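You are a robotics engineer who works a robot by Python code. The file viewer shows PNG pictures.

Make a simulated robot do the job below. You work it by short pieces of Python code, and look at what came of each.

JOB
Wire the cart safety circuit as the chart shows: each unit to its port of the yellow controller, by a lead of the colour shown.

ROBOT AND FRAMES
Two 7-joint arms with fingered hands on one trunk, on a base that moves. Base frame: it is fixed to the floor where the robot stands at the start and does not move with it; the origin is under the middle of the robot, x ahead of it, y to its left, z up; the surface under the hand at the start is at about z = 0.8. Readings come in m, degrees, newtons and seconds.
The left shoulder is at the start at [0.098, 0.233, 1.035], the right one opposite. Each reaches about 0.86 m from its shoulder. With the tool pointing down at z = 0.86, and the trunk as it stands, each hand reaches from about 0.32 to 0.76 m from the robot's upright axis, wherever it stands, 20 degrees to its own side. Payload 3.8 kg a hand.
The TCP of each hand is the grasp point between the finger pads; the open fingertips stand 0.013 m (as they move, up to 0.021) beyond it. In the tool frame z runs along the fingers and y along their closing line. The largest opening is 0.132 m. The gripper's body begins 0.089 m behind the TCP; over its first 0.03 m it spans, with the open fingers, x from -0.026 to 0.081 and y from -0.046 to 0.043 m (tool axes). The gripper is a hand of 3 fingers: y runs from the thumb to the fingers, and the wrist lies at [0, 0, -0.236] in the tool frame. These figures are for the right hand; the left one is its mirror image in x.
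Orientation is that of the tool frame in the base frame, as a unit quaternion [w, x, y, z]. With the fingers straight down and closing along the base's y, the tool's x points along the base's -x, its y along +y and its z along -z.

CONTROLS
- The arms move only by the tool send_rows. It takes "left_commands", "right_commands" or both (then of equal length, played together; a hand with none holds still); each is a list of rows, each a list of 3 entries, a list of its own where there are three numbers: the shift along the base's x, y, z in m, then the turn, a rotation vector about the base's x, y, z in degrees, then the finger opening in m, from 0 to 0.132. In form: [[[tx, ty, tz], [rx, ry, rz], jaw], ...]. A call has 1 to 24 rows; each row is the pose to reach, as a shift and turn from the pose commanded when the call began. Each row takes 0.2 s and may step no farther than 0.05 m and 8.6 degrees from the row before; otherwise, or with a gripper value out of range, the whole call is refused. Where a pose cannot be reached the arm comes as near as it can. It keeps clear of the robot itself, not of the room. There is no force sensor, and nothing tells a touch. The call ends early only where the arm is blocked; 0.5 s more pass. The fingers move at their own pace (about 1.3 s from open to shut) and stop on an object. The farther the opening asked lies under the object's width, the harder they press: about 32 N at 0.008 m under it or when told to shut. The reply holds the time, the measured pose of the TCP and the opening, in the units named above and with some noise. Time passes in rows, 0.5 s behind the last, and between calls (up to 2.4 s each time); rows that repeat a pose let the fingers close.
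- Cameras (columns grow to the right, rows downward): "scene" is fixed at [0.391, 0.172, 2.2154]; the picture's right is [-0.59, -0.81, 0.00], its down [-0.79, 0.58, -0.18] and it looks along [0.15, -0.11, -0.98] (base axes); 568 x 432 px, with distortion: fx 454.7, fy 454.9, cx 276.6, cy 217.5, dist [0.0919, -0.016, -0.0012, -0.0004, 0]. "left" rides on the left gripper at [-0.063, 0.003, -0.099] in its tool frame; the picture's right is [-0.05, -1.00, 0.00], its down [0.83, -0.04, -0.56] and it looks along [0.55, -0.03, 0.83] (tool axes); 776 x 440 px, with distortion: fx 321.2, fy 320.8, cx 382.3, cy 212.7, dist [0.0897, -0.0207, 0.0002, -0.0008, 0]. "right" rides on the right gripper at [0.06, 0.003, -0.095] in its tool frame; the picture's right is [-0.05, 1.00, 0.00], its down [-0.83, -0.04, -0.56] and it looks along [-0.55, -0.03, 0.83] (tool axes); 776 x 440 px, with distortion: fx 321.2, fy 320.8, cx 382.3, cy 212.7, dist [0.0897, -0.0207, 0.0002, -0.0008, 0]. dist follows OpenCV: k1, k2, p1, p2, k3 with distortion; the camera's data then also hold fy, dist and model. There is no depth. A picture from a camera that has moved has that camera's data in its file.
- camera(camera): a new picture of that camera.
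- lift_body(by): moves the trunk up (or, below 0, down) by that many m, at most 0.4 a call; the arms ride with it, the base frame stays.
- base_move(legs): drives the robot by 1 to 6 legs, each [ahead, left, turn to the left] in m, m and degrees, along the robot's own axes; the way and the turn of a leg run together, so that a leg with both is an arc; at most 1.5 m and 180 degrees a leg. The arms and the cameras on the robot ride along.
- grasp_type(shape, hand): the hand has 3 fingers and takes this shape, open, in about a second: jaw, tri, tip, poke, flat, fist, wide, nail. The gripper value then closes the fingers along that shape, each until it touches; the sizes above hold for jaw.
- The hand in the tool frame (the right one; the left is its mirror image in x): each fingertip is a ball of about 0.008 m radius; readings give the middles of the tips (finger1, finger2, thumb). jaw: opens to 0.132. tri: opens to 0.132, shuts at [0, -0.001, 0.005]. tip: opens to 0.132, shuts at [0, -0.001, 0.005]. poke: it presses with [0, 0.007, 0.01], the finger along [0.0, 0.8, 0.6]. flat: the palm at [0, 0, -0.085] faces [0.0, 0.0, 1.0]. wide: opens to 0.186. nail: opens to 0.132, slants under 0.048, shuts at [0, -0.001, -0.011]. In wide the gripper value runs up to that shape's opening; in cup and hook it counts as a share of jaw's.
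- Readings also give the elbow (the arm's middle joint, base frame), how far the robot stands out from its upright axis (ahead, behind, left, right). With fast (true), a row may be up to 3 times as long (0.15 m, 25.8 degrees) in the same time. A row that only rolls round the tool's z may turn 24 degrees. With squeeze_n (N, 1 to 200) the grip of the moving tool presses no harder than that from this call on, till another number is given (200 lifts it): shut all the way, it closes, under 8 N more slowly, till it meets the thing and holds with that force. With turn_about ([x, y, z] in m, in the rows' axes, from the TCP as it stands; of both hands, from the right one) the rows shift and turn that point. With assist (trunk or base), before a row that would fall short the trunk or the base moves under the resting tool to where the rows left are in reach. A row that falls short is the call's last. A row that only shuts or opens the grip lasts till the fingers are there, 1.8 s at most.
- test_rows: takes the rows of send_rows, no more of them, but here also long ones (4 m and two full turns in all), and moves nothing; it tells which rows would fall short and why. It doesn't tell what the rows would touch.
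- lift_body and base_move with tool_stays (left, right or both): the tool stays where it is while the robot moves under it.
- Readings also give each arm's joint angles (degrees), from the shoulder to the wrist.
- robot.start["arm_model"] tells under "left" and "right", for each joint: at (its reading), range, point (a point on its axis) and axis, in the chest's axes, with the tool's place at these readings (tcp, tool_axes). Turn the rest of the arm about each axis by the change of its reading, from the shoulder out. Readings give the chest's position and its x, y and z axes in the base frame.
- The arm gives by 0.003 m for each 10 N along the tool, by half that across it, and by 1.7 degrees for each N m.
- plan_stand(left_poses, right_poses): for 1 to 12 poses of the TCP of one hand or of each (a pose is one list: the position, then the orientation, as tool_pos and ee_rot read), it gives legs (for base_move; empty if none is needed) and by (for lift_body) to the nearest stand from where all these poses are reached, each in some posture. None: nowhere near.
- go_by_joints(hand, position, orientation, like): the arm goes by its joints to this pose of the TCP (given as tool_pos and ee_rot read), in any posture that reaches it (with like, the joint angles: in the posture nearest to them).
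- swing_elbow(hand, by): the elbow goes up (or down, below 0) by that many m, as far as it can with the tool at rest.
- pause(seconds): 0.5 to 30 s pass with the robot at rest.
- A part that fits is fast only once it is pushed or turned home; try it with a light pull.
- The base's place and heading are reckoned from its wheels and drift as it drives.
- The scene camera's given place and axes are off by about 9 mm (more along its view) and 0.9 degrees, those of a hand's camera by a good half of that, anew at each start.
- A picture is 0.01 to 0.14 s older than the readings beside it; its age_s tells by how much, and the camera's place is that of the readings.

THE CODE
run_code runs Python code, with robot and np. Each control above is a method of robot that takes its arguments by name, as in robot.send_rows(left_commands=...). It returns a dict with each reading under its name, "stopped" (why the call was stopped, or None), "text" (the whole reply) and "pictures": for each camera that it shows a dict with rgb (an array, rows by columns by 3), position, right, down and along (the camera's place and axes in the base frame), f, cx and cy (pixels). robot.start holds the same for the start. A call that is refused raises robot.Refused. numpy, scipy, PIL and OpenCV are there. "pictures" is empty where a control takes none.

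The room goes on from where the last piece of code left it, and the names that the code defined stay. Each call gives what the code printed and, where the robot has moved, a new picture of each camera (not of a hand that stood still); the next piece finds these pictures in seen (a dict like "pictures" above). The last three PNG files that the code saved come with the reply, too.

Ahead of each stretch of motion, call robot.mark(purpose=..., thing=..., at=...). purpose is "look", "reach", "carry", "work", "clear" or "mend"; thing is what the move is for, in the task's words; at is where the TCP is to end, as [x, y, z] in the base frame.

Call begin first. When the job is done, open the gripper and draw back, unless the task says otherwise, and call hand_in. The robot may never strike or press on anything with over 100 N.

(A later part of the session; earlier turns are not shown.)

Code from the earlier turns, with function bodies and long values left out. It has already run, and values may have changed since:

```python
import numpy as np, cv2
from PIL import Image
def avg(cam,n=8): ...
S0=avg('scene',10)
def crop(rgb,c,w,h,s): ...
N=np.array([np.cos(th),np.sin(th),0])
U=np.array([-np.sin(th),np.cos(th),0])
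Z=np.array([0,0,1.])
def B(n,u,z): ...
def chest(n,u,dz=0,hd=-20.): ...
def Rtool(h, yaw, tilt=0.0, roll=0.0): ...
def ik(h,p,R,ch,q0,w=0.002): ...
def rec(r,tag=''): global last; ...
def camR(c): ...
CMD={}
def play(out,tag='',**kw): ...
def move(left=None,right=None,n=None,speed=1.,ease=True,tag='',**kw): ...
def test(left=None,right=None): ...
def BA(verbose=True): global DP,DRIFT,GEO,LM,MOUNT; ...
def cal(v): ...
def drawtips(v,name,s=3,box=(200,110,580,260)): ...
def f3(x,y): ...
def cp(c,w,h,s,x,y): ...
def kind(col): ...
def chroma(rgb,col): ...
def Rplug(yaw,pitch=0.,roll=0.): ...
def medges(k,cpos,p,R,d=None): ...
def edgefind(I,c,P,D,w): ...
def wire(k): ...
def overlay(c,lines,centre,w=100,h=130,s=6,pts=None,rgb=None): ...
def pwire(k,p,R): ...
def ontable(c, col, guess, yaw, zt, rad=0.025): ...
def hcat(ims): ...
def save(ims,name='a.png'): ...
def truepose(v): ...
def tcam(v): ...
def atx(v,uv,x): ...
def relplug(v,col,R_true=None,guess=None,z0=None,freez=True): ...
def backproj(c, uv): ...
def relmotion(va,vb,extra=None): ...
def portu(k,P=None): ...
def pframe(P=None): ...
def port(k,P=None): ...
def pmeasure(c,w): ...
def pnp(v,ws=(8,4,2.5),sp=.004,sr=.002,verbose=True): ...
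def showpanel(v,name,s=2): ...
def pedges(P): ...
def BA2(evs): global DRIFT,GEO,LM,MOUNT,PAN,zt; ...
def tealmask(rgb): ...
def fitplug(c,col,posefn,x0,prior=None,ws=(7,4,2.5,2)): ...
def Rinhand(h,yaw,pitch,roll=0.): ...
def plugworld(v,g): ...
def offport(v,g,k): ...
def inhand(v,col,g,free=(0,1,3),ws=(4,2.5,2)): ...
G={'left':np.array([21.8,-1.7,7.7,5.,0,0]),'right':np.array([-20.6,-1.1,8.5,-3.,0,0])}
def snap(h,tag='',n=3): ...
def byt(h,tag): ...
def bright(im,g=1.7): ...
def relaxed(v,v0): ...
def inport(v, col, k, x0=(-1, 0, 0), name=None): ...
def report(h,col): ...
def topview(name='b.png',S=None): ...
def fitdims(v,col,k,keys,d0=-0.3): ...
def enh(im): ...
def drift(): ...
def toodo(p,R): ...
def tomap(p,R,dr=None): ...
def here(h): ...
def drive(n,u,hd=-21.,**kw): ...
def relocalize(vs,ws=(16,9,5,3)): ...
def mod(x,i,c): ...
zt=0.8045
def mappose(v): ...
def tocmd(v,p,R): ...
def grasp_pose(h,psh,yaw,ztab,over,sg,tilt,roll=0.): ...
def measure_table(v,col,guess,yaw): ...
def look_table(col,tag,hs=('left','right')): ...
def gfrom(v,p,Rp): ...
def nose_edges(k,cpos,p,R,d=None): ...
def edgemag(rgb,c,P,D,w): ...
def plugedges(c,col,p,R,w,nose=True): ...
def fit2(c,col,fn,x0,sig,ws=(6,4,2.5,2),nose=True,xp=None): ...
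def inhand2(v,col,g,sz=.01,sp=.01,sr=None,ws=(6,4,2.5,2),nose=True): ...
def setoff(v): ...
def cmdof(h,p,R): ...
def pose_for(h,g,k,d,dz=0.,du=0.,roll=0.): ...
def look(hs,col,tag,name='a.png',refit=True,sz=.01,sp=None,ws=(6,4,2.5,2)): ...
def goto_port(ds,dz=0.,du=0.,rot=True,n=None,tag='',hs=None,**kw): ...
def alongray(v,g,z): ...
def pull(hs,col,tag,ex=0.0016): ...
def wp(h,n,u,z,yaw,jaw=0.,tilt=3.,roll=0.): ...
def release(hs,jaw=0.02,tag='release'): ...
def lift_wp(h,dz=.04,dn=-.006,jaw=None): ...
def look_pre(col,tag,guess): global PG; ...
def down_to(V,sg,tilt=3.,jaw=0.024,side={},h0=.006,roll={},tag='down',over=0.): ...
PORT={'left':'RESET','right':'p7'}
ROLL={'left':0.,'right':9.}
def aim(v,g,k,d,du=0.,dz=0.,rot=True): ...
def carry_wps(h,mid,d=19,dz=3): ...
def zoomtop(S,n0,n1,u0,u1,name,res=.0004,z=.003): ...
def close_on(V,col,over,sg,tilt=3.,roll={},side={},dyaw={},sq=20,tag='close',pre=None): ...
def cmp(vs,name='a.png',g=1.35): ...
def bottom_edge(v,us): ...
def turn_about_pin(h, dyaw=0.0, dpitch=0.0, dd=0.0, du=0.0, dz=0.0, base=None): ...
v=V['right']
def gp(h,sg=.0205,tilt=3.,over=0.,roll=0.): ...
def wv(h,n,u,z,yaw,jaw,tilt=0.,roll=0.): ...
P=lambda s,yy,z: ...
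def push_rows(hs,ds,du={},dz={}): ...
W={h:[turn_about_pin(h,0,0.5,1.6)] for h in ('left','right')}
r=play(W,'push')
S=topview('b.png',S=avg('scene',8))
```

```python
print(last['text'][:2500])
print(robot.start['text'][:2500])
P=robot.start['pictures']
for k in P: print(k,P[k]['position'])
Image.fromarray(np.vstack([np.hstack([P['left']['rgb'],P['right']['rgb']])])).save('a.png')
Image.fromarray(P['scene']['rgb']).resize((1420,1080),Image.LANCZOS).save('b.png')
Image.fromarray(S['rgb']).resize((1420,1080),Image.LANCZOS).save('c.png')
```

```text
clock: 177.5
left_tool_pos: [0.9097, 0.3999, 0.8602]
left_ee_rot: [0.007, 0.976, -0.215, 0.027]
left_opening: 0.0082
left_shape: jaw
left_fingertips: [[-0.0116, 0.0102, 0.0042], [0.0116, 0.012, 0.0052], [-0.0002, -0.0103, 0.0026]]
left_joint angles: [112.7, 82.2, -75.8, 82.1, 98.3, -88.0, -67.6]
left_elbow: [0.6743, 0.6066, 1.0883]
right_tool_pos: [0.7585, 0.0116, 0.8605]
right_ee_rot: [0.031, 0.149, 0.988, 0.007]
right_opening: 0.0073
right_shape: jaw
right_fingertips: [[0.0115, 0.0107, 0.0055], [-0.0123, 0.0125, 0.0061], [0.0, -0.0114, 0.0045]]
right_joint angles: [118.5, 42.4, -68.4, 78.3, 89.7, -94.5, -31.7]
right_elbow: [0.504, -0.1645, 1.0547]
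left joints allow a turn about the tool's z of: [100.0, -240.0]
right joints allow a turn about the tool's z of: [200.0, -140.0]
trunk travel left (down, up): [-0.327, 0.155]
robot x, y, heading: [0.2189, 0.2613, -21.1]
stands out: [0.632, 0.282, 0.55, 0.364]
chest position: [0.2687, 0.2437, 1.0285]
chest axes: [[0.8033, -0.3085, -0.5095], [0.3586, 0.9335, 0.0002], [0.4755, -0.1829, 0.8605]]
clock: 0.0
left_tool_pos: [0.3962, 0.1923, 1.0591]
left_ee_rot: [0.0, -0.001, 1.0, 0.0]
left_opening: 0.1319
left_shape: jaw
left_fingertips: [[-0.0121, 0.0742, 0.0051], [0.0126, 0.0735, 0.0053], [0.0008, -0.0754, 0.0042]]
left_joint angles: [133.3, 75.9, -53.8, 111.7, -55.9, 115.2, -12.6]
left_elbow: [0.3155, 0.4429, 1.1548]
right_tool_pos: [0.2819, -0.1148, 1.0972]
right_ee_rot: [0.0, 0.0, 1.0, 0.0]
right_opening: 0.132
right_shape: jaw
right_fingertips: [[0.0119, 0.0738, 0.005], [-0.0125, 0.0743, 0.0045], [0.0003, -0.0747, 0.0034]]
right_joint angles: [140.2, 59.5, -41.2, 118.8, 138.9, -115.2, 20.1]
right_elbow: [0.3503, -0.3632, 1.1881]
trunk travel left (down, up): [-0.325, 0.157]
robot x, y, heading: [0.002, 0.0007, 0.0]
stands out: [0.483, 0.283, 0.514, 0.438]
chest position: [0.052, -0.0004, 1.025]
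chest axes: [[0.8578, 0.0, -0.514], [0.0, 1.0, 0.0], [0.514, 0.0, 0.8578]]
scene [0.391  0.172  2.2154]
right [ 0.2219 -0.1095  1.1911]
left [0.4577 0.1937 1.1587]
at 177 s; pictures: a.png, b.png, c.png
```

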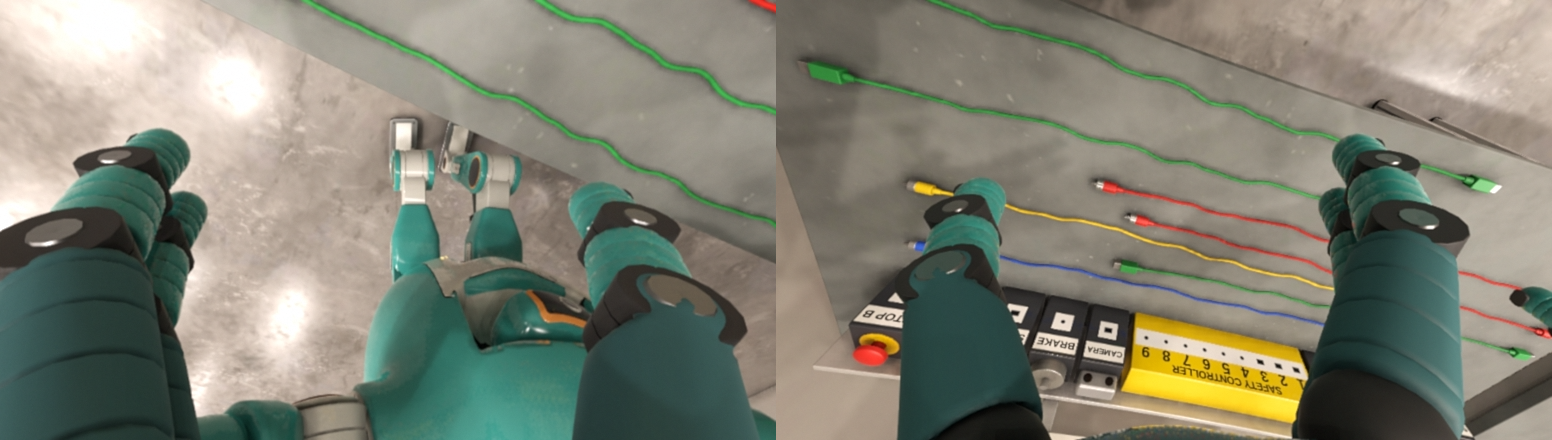

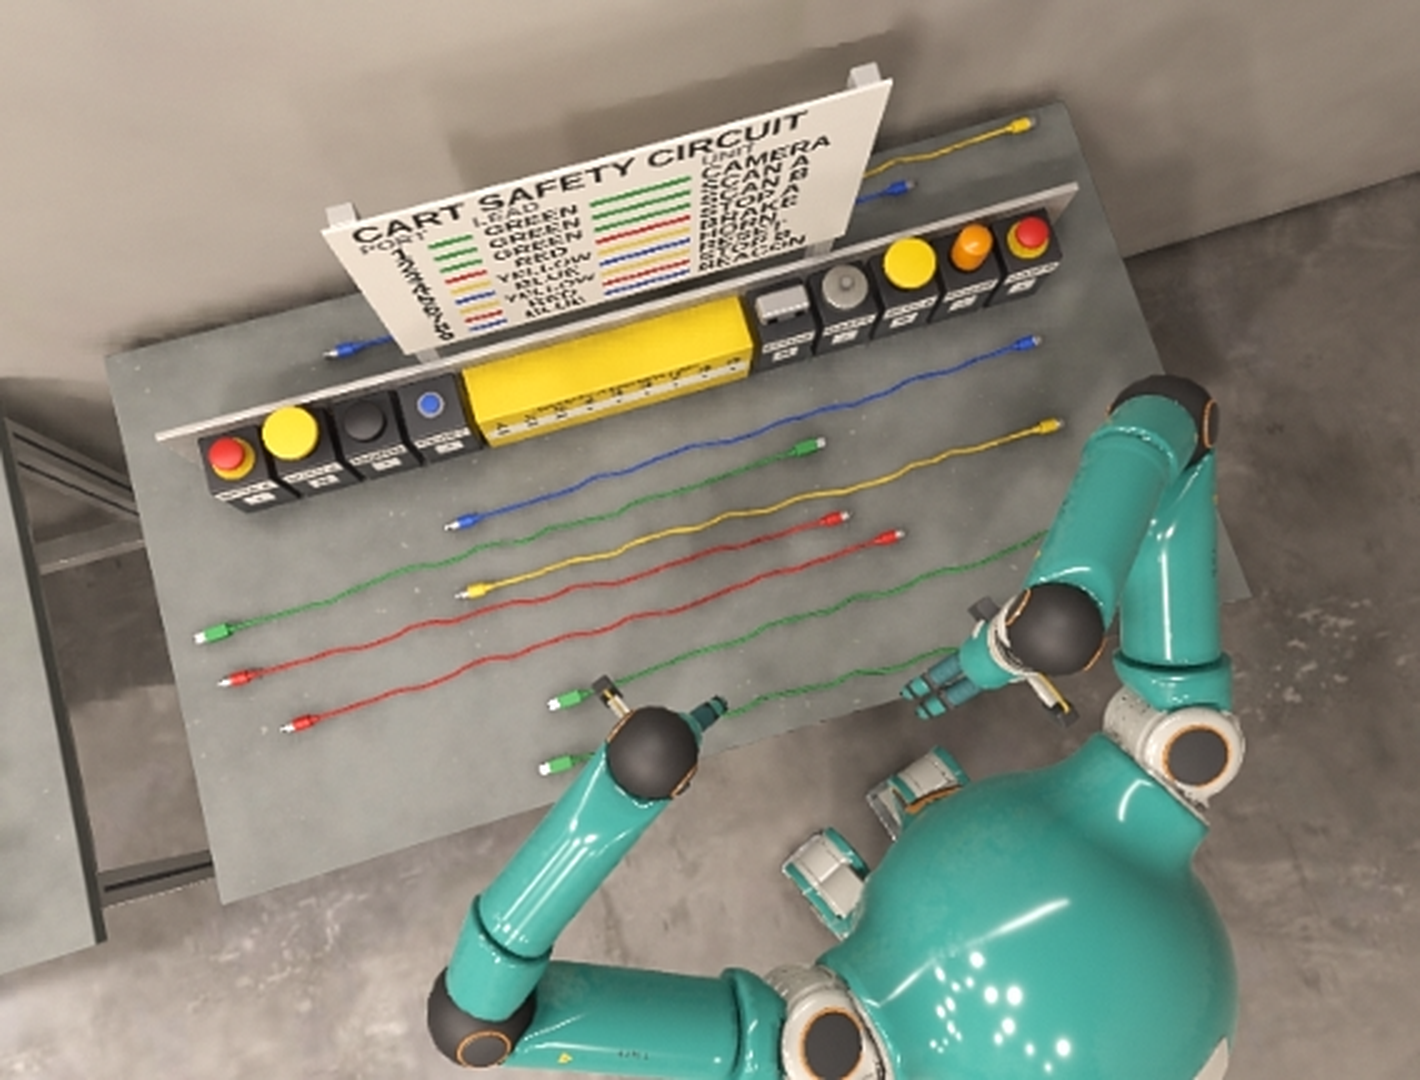

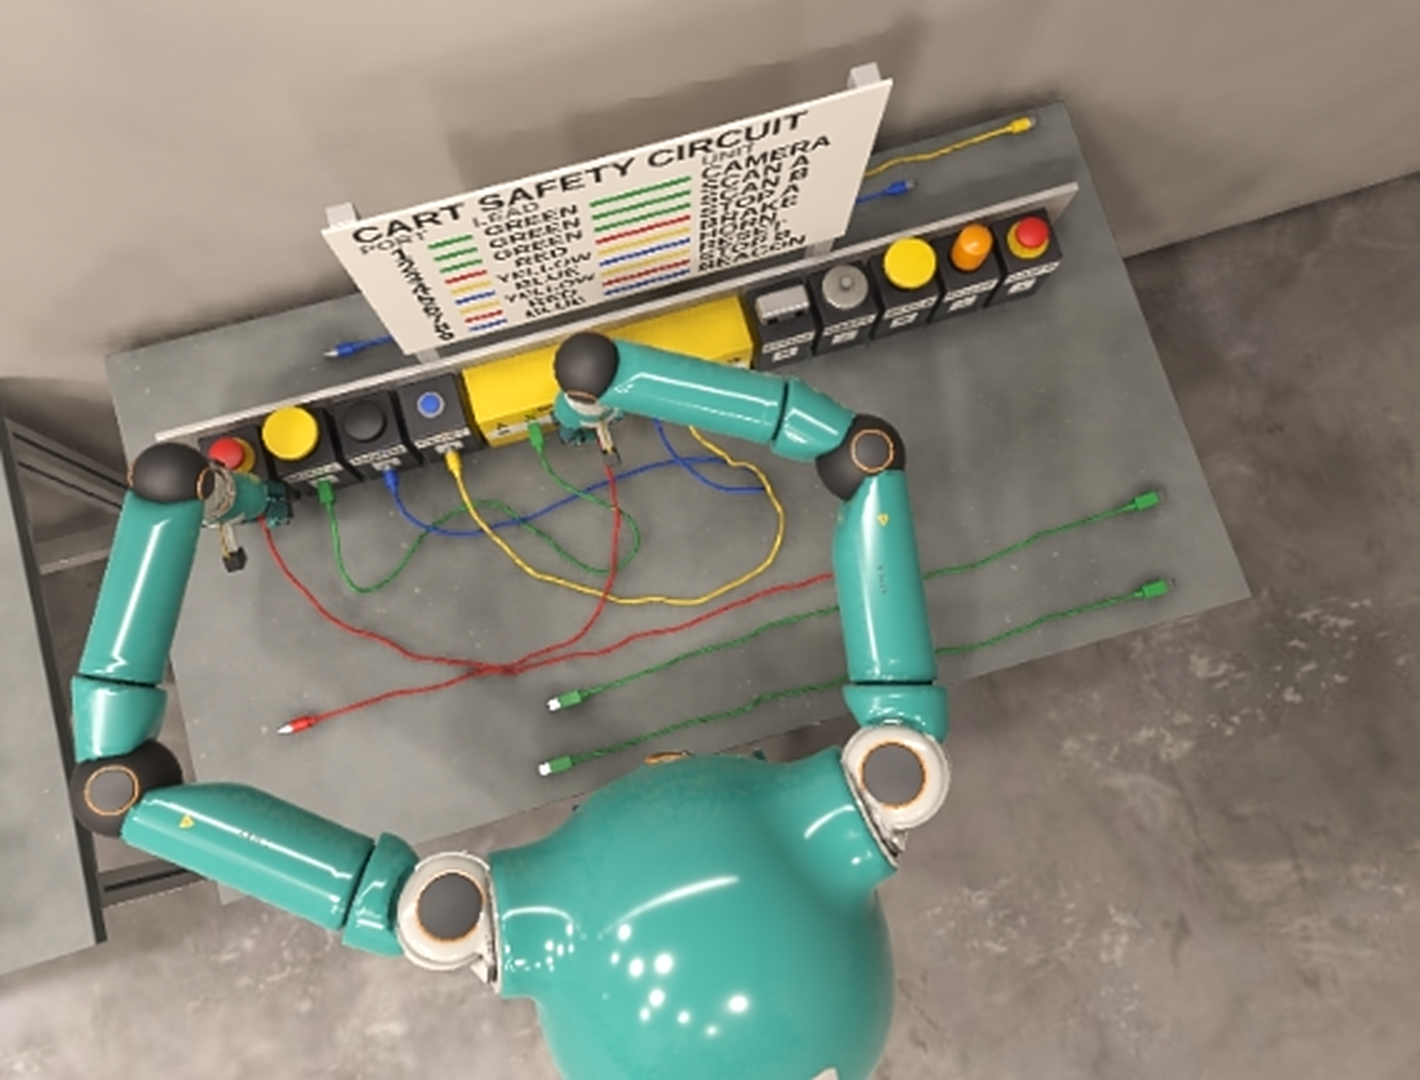

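```python
robot.mark(purpose='clear',thing='red lead plugs in STOP A and port 4',at=[float(x) for x in lift_wp('right')[0]])
release(('left','right'),0.02)
WL=[lift_wp('left',.04,-.006,0.021),wp('left',0.58,0.685,0.92,42,0.024),wp('left',0.468,0.690,0.868,90,0.024)]
WR=[lift_wp('right',.04,-.006,0.021),wp('right',0.59,0.15,0.925,-42,0.024),wp('right',0.452,-0.015,0.868,-88,0.024)]
robot.mark(purpose='reach',thing='second red lead, both plugs',at=[float(x) for x in WR[-1][0]])
r=move(left=WL,right=WR,speed=.9,tag='pre')
```

```text
release left rows 2 cmd [0.7184 0.6877 0.8616] read [0.7185 0.6873 0.8601] open 0.0221 q [113.  82. -76.  82.  98. -88. -68.]
release right rows 2 cmd [0.7086 0.2711 0.8617] read [0.7083 0.2706 0.861 ] open 0.0208 q [119.  42. -68.  78.  90. -95. -32.]
pre left rows 16 cmd [0.4691 0.6911 0.8685] read [0.4686 0.6886 0.8667] open 0.0238 q [112. 119. -75. 136. 105. -86.  45.]
pre right rows 16 cmd [ 0.4525 -0.0154  0.8671] read [ 0.4519 -0.0153  0.866 ] open 0.0234 q [106. 114. -65. 141. 106. -86.  50.]
at 182 s; pictures: scene, right, left
```

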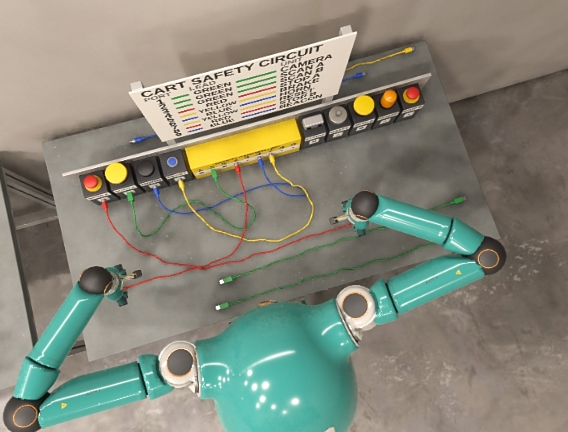

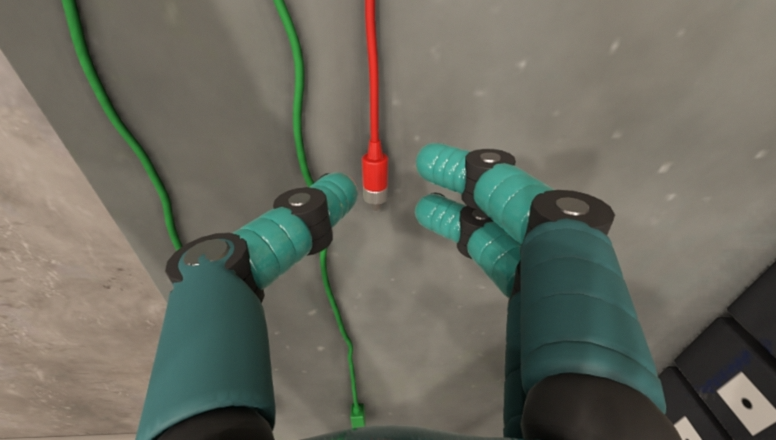

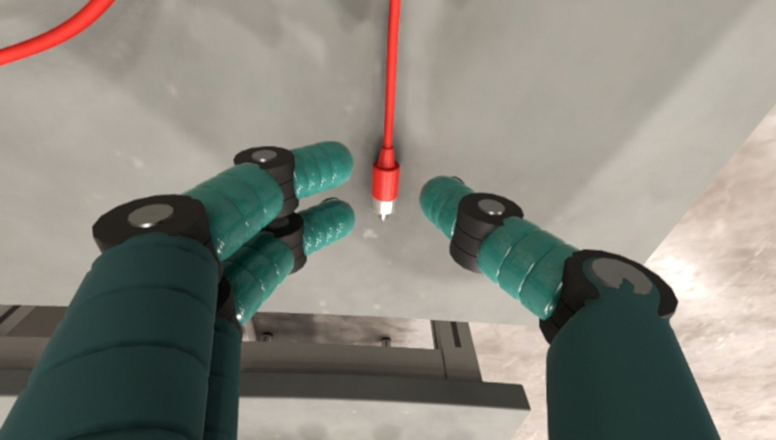

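```python
V=look_pre('red','pre',{'left':(B(0.467,0.716,zt+.007),90),'right':(B(0.447,-0.038,zt+.007),-88)})
r=down_to(V,0.0203,3.,0.024,h0=.007)
V=look_table('red','tab')
```

```text
left on table [468.4 732.7 811.8] 90.0 free [468.3 734.6 808.9  90. ] tool [469.6 689.3 867.5]
pnp right pre 31 med 0.08 dp [ 0.87 -0.24  0.4 ] [-0.01 -0.03  0.02]
  right on table [446.6 -52.4 811.8] -91.3 free [446.4 -54.  809.4 -91.4] tool [453.3 -13.7 867.3]
down left rows 3 cmd [0.4684 0.7139 0.8261] read [0.4695 0.7131 0.8245] open 0.0238 q [112. 121. -86. 135.  99. -79.  40.]
down right rows 3 cmd [ 0.4468 -0.0335  0.8249] read [ 0.4474 -0.0337  0.8228] open 0.0234 q [100. 116. -70. 141.  99. -79.  52.]
  left on table [467.8 735.3 811.8] 89.9 free [467.7 736.  810.8  89.9] tool [468.9 714.9 825.5]
  right on table [445.5 -51.6 811.8] -91.1 free [445.3 -53.3 809.4 -91.1] tool [447.6 -31.5 824. ]
at 183 s; pictures: scene, right, left, a.png
```

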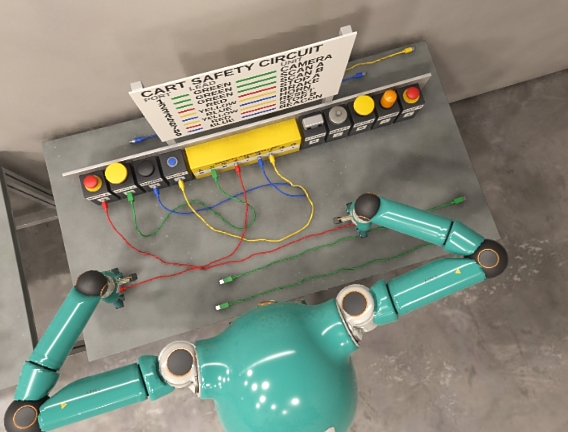

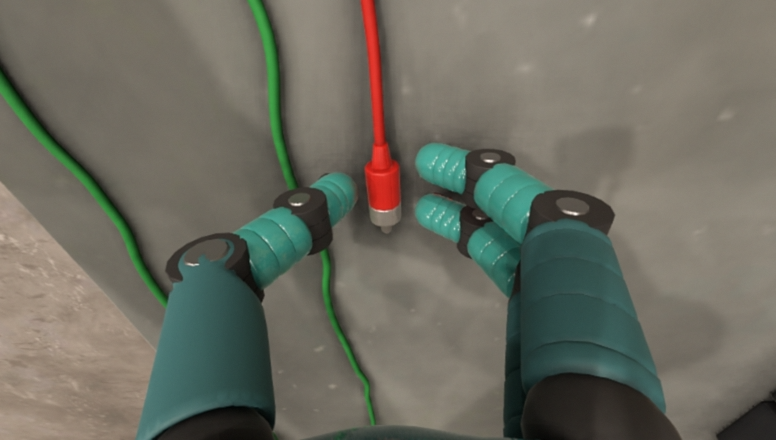

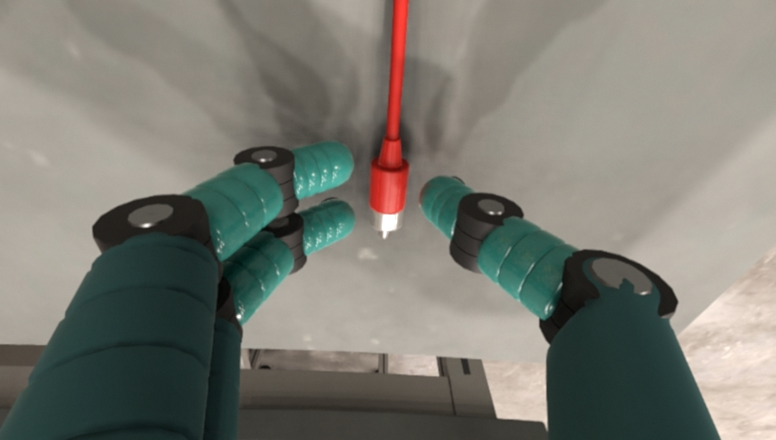

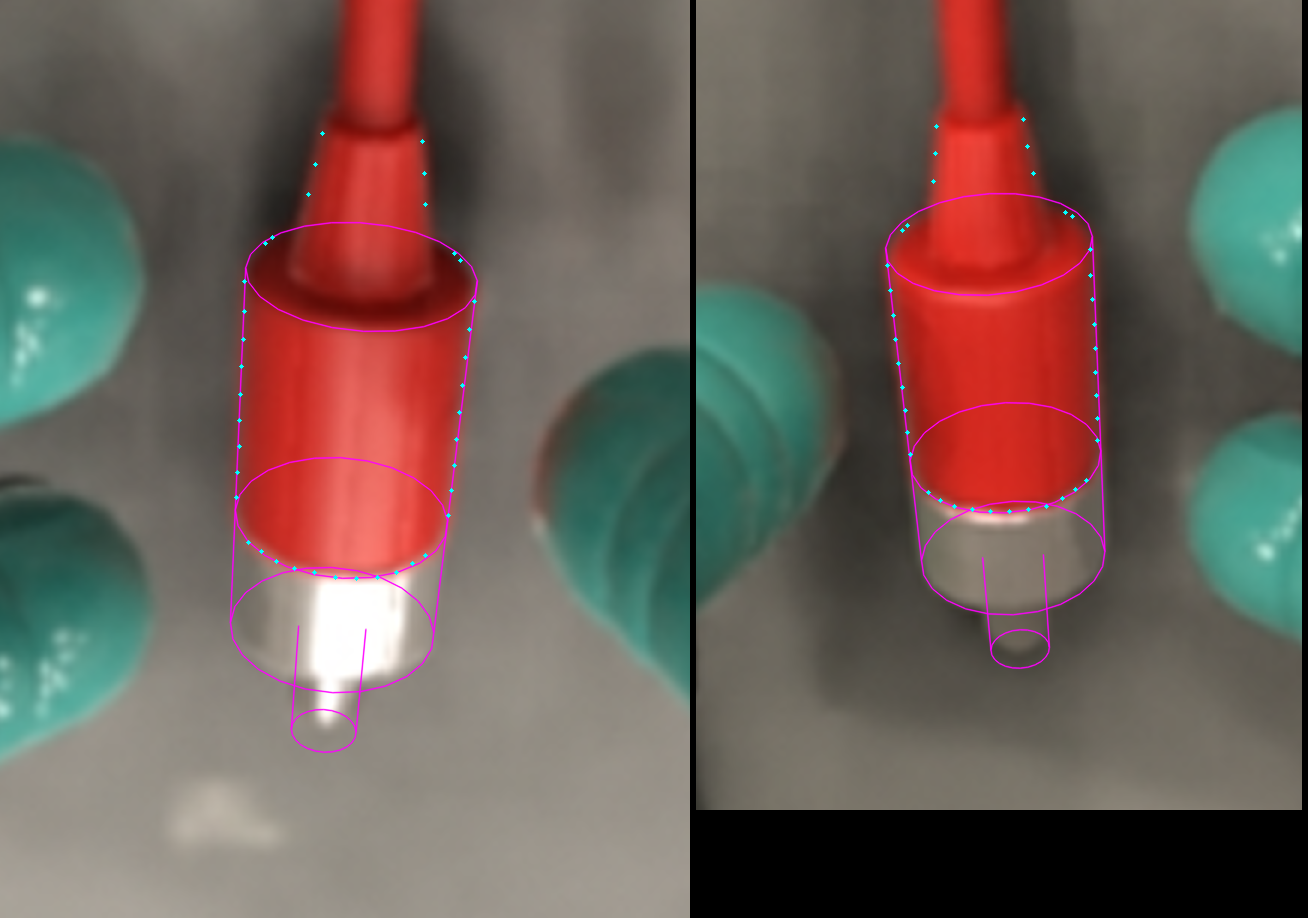

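```python
V2=close_on(V,'red',0.003,0.0203,3.,sq=8); VC=V2
```

```text
close left rows 4 cmd [0.4678 0.7138 0.8157] read [0.4684 0.7138 0.8156] open 0.0114 q [111. 121. -86. 136.  97. -77.  40.]
close right rows 4 cmd [ 0.4456 -0.0331  0.8161] read [ 0.4459 -0.0336  0.8152] open 0.0086 q [ 99. 116. -71. 142.  98. -77.  52.]
  left [[-0.0121, 0.0095, 0.0046], [0.0113, 0.0126, 0.0053], [0.0, -0.0152, 0.004]] expected [21.8 -0.7  5.3  0.2  3.3  0.1] fit [20.  -2.6  5.3  1.8  3.3  0.1] free z [21.   6.6] 0.9 tool z 816.0 read z 0.8156 tool-cmd [ 0.3 -0.8  0.3] before [ 0.2  0.7 -0.6]
  right [[0.0124, 0.0113, 0.0057], [-0.0117, 0.0136, 0.0045], [-0.0003, -0.0131, 0.0039]] expected [-19.1   1.    6.2   0.1   2.9   0.2] fit [-20.   -0.9   6.2  -4.9   2.9   0.2] free z [-21.5   8.3] 0.9 tool z 816.9 read z 0.8152 tool-cmd [0.2 0.6 0.9] before [ 1.6  1.7 -0.9]
at 185 s; pictures: scene, right, left, a.png
```

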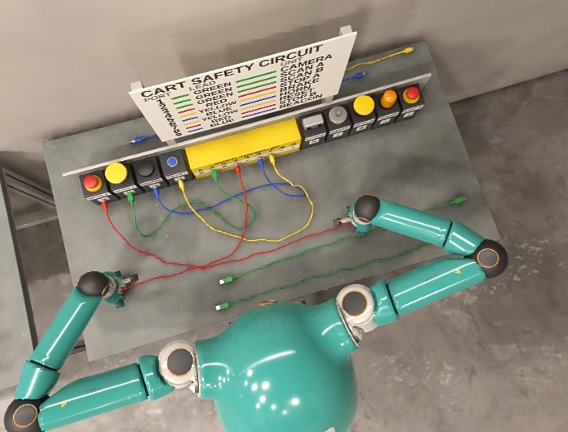

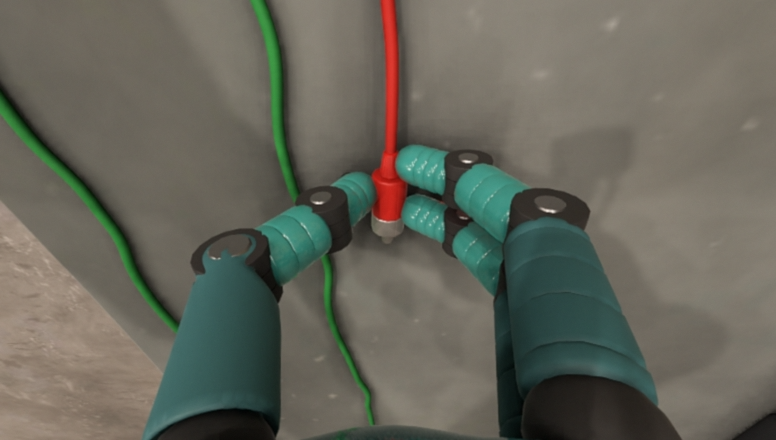

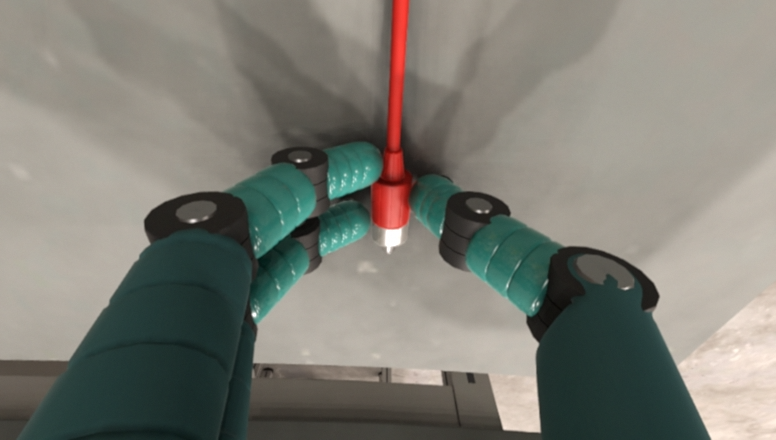

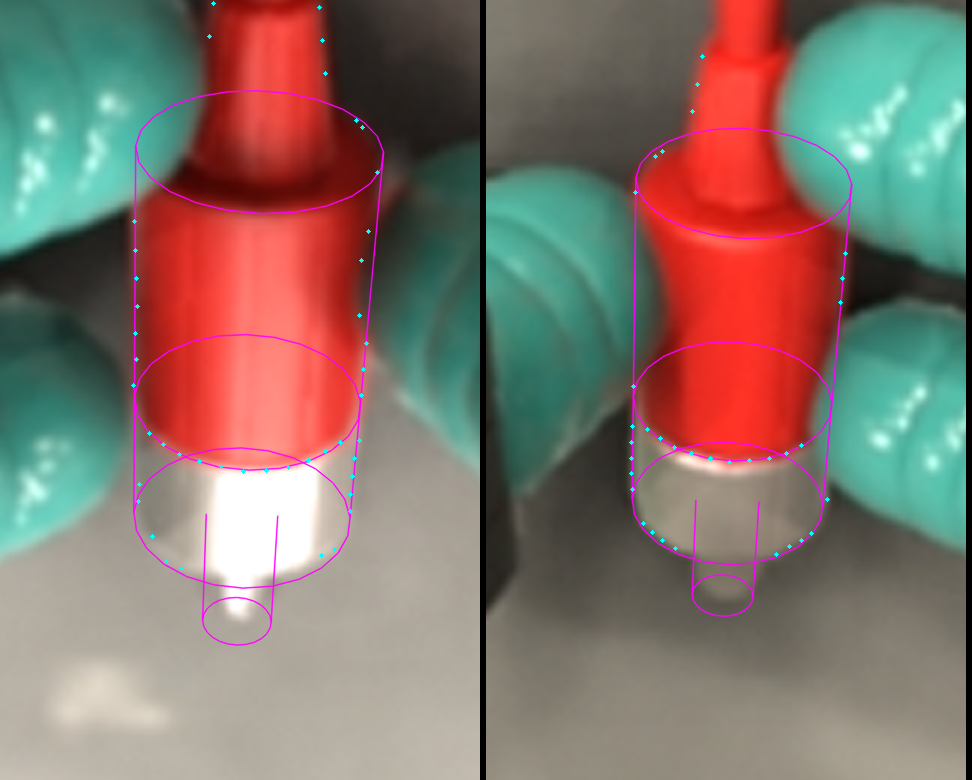

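```python
v=snap('left','chk'); r=robot.camera(camera='left'); print(r['left_fingertips'],r['left_opening'],r['right_opening']); cmp([VC['left'],v],'a.png')
```

```text
Traceback (most recent call last):
  File "code113", line 1, in <module>
    v=snap('left','chk'); r=robot.camera(camera='left'); print(r['left_fingertips'],r['left_opening'],r['right_opening']); cmp([VC['left'],v],'a.png')
                                                               ~^^^^^^^^^^^^^^^^^^^
KeyError: 'left_fingertips'
at 185 s; pictures: none, as the robot has not moved
```

```python
print(r['text']); cmp([VC['left'],v],'a.png')
```

```text
taken
at 185 s; pictures: a.png
```

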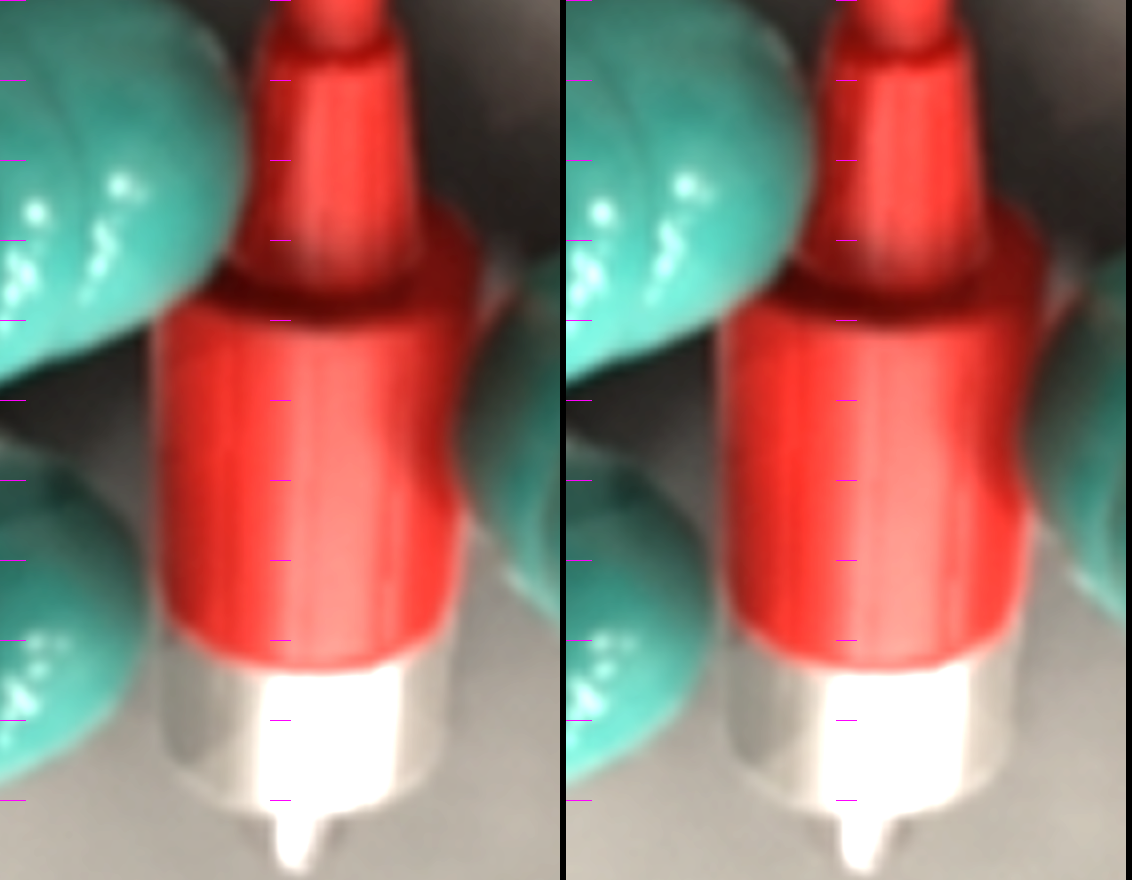

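```python
def chk(h,n,u,z,yaw,ch,tilt=3.,roll=0.,q0=None):
    q0=q0 if q0 is not None else np.array({'left':[110,100,-78,110,100,-85,yaw-65.],'right':[105,80,-67,110,97,-85,-yaw-40.]}[h])
    q,e,el=ik(h,B(n,u,z),Rtool(h,yaw,tilt,roll),ch,q0); return q,e
poses=[('p8','left',.712,.124,.86,0),('STOPB','right',.704,-.293,.86,0),('g2L','left',.397,.403,.816,90),('g2R','right',.418,-.358,.816,-90),('p1','left',.718,.383,.86,0),('CAM','right',.71,.018,.86,0),
('g3L','left',.324,.435,.816,90),('g3R','right',.31,-.33,.816,-90),('p3','left',.717,.309,.86,0),('SCANB','right',.707,-.137,.86,0)]
for st in [(0.116,0.32),(0.07,0.03),(0.03,0.03),(0.03,0.08),(0.0,0.05),(-0.02,0.07)]:
    ch=chest(*st,0,-21.); out=[]
    for nm,h,n,u,z,yaw in poses:
        q,e=chk(h,n,u,z,yaw,ch); out.append('%s %d%s'%(nm,q[3],'' if e<.012 else '!%.2f'%e))
    print(st,' | '.join(out))
print(chk('right',.4456,-.033,.816,-91,chest(.116,.32,0,-21.)))
```

```text
(0.116, 0.32) p8 10!0.15 | STOPB 29 | g2L 143!0.03 | g2R 91 | p1 78 | CAM 85 | g3L 143!0.51 | g3R 108 | p3 68 | SCANB 72
(0.07, 0.03) p8 67 | STOPB 71 | g2L 141 | g2R 134 | p1 67 | CAM 53 | g3L 143!0.15 | g3R 143!0.35 | p3 71 | SCANB 71
(0.03, 0.03) p8 50 | STOPB 55 | g2L 132 | g2R 124 | p1 49 | CAM 25 | g3L 143 | g3R 143!0.12 | p3 55 | SCANB 55
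(0.03, 0.08) p8 42 | STOPB 50 | g2L 136 | g2R 121 | p1 53 | CAM 41 | g3L 143!0.09 | g3R 143 | p3 56 | SCANB 56
(0.0, 0.05) p8 21 | STOPB 34 | g2L 128 | g2R 119 | p1 30 | CAM 10!0.10 | g3L 140 | g3R 142 | p3 38 | SCANB 38
(-0.02, 0.07) p8 10!0.14 | STOPB 11!0.07 | g2L 127 | g2R 113 | p1 11!0.05 | CAM 10!0.19 | g3L 138 | g3R 136 | p3 11!0.01 | SCANB 12
(array([ 52.8313, 121.8786, -26.8555, 139.979 , 104.2894, -68.5207,  49.5001]), np.float64(0.00011272926142571946))
at 185 s; pictures: none, as the robot has not moved
```

```python
PORT.update(left='p8',right='STOPB'); ROLL.update(left=9.,right=0.)
robot.mark(purpose='carry',thing='second red lead to port 8 and STOP B',at=[float(x) for x in port('STOPB')-N*.03])
A={}
for h,s in (('left',-1),('right',1)):
    p,R,_=CMD[h]
    A[h]=[[p+Z*dz+U*s*du,R,0.] for dz,du in ((.0012,0),(.0026,0),(.008,0),(.028,.002),(.06,.005),(.095,.008),(.122,.010),(.135,.011))]
r=play(A,'lift'); print(r['left_fingertips'],r['right_fingertips'])
VL={h:snap(h,'lift') for h in A}
cmp([VC['left'],VL['left']],'a.png'); cmp([VC['right'],VL['right']],'b.png')
```

```text
lift left rows 8 cmd [0.4678 0.7028 0.9507] read [0.4658 0.7022 0.9489] open 0.0103 q [ 124.  120.  -70.  129.  115. -101.   41.]
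lift right rows 8 cmd [ 0.4456 -0.0221  0.9511] read [ 0.4475 -0.0227  0.9501] open 0.0085 q [ 111.  114.  -53.  134.  119. -100.   51.]
[[-0.0121, 0.0095, 0.0046], [0.0118, 0.0125, 0.0043], [0.0005, -0.0139, 0.0042]] [[0.0124, 0.0113, 0.0057], [-0.0117, 0.0136, 0.0045], [0.0, -0.0127, 0.0035]]
at 188 s; pictures: scene, right, left, a.png, b.png
```

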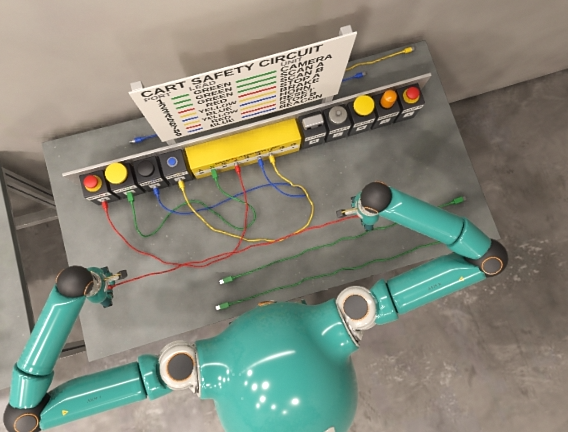

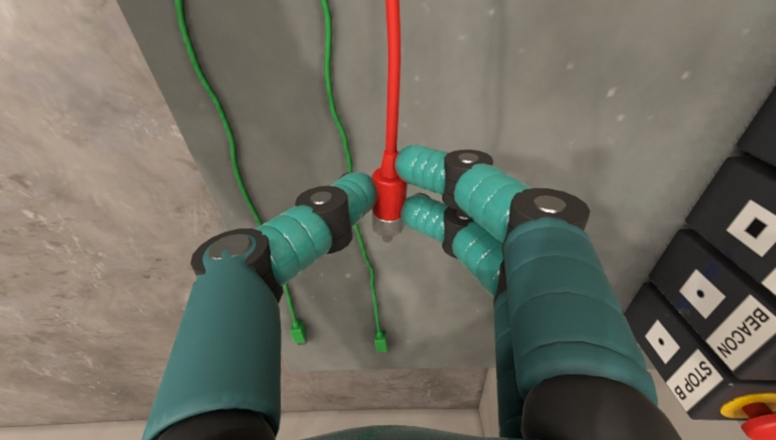

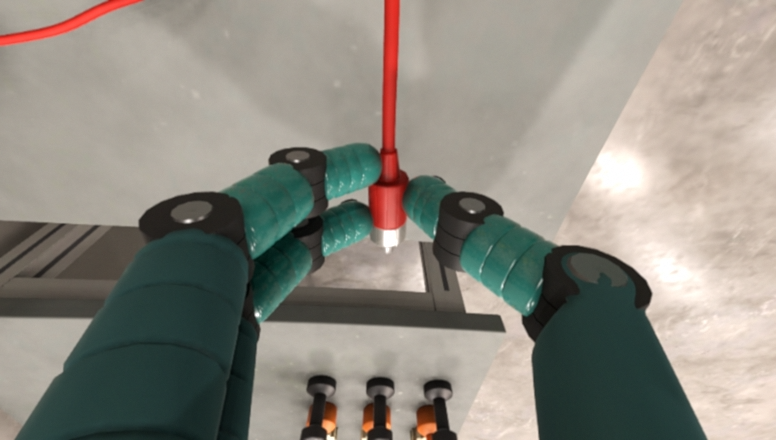

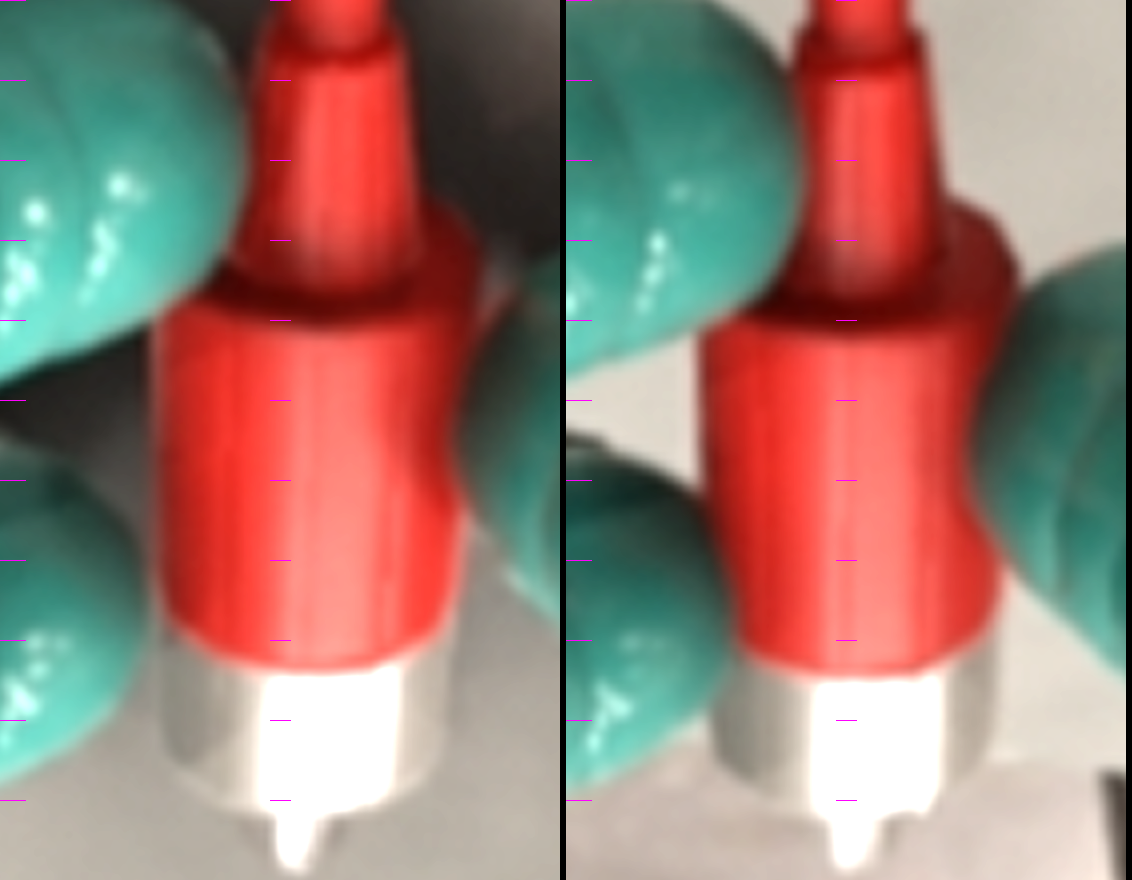

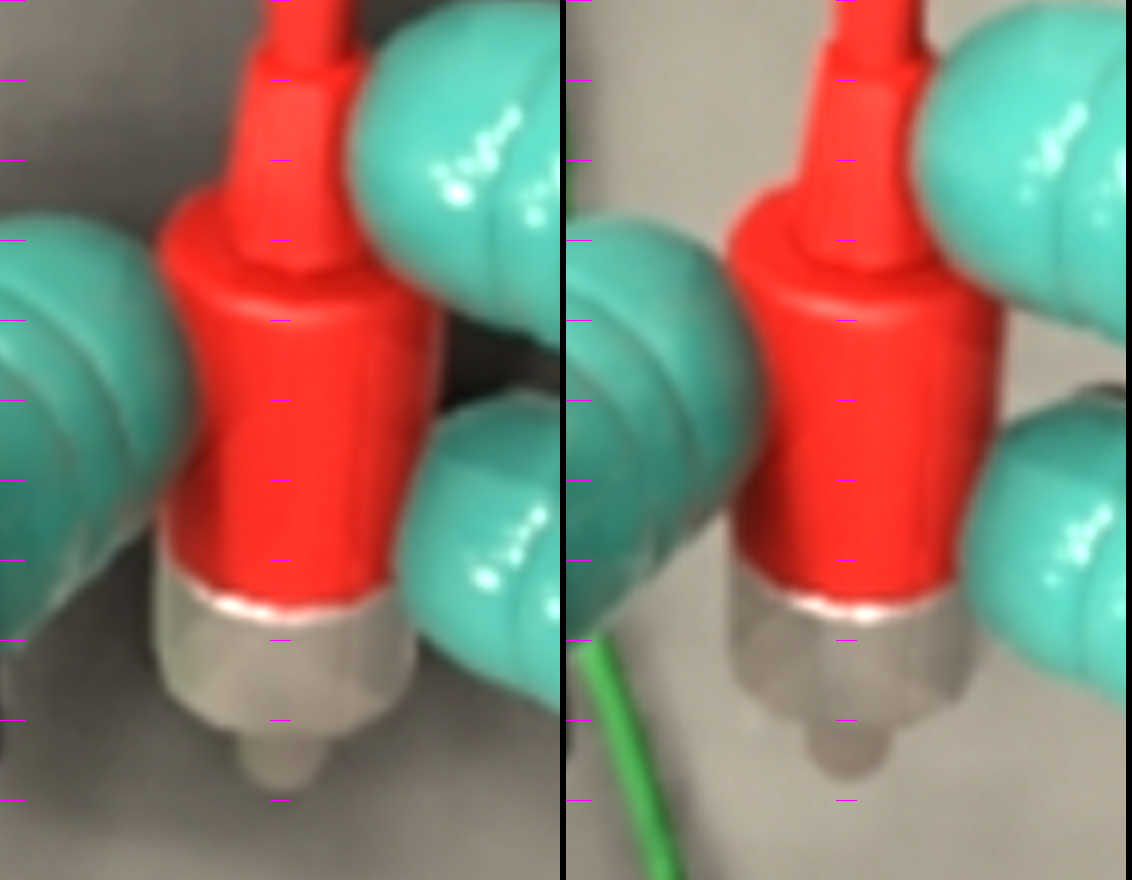

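```python
S1=S; S=avg('scene',6); S.update(hand='scene',stand=0,dp=S0['dp'])
Image.fromarray(np.vstack([crop(S1['rgb'],(210,245),240,110,6),crop(S['rgb'],(210,245),240,110,6)])).save('a.png')
```

```text
at 188 s; pictures: a.png
```

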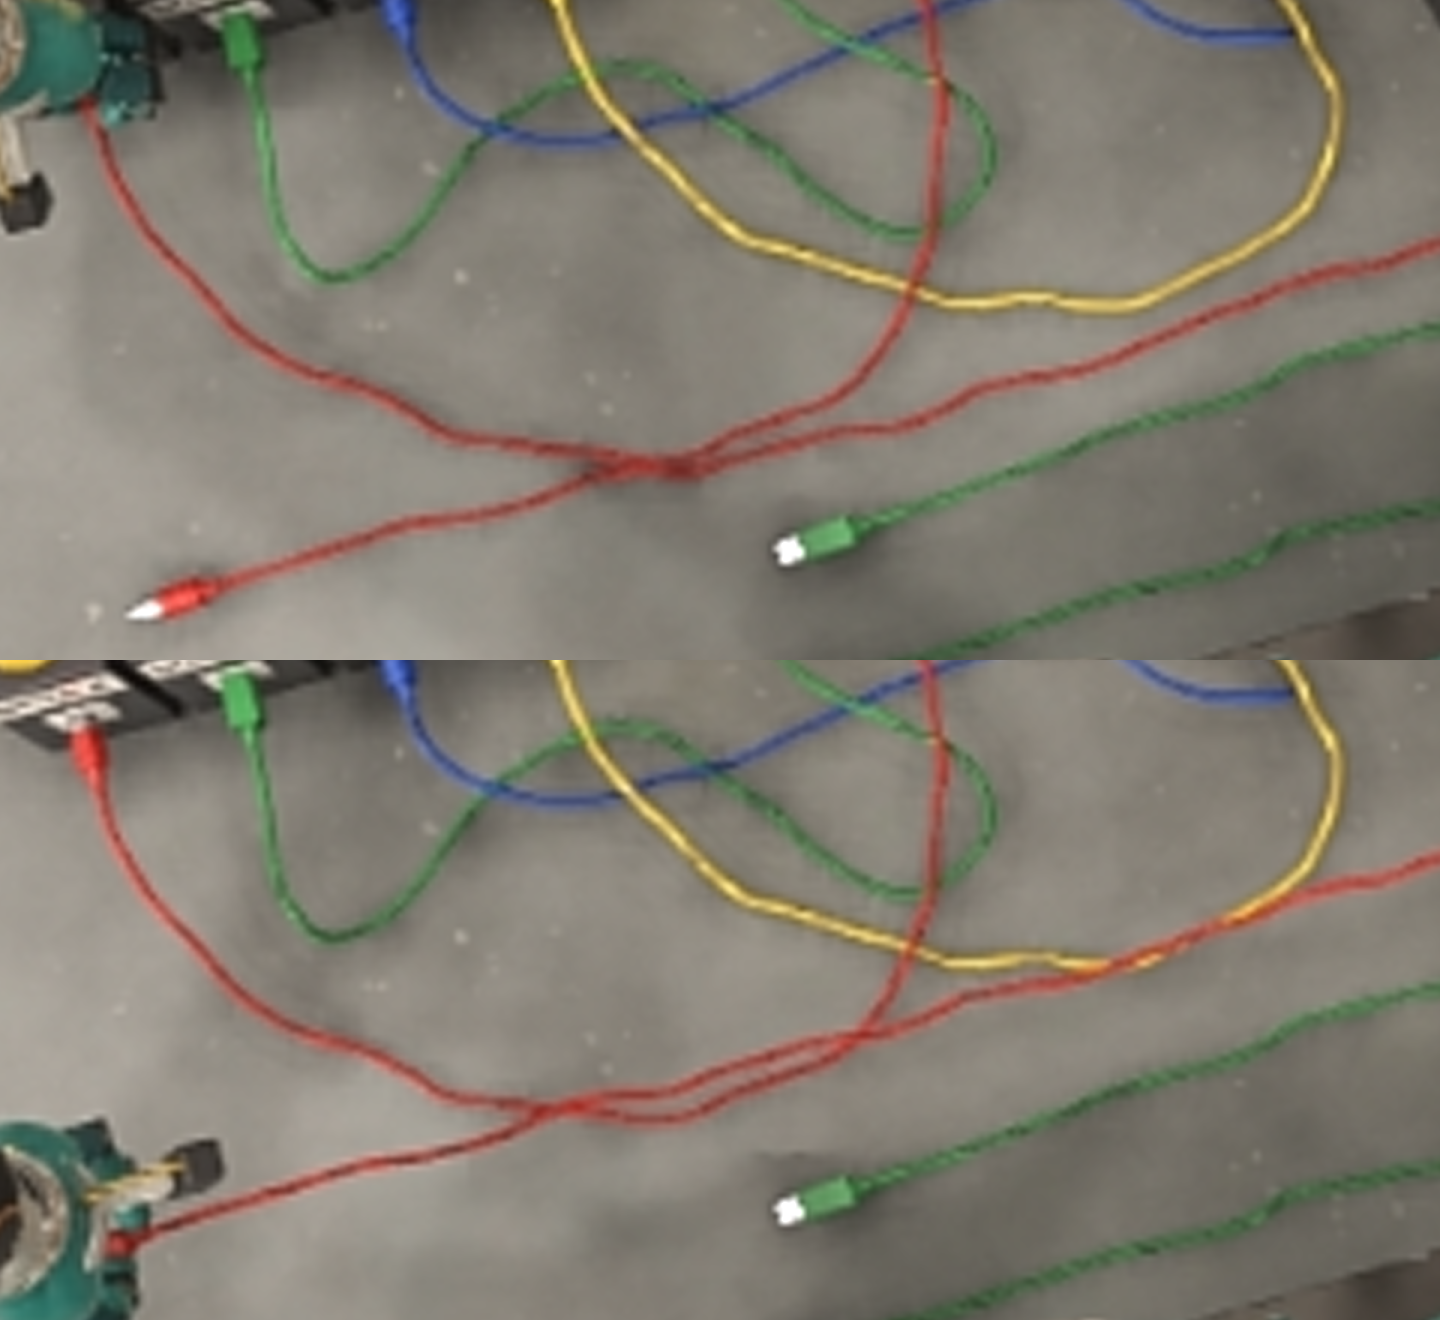

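```python
for h,z in (('left',5.6),('right',6.9)):
    g=alongray(VL[h],G[h],z); g[4]={'left':3.3,'right':1.8}[h]; G[h],_,_=inhand2(VL[h],'red',g,ws=(6,4,2.5,2)); print(h,G[h].round(1))
drive(0.065,0.04)
print(here('left'),here('right'))
def far_wps(h,mid,d=32,dz=8):
    k=PORT[h]; return [wp(h,*m) for m in mid]+[(*pose_for(h,G[h],k,d+12,dz+22,roll=ROLL[h]),0.),(*pose_for(h,G[h],k,d,dz,roll=ROLL[h]),0.)]
WL=far_wps('left',[(0.50,0.345,0.955,75),(0.585,0.215,0.935,38,0,3,3)])
WR=far_wps('right',[(0.49,-0.345,0.955,-75),(0.58,-0.335,0.935,-38)])
test(WL,WR)
```

```text
left [20.6 -1.9  5.6  2.6  3.3  0.1]
right [-20.   -0.6   6.9  -4.6   1.8   0.2]
base [0.0683 0.0444] -21.1
[0.419  0.427  0.9505] [ 0.3981 -0.299   0.9521]
every row is in reach
left fingertips at the last pose, as now bent (base frame): [[0.661, -0.119, 0.859], [0.682, -0.131, 0.861], [0.681, -0.103, 0.864]]
right fingertips at the last pose, as now bent (base frame): [[0.518, -0.489, 0.86], [0.542, -0.495, 0.862], [0.523, -0.515, 0.862]]
at 191 s; pictures: scene, right, left
```

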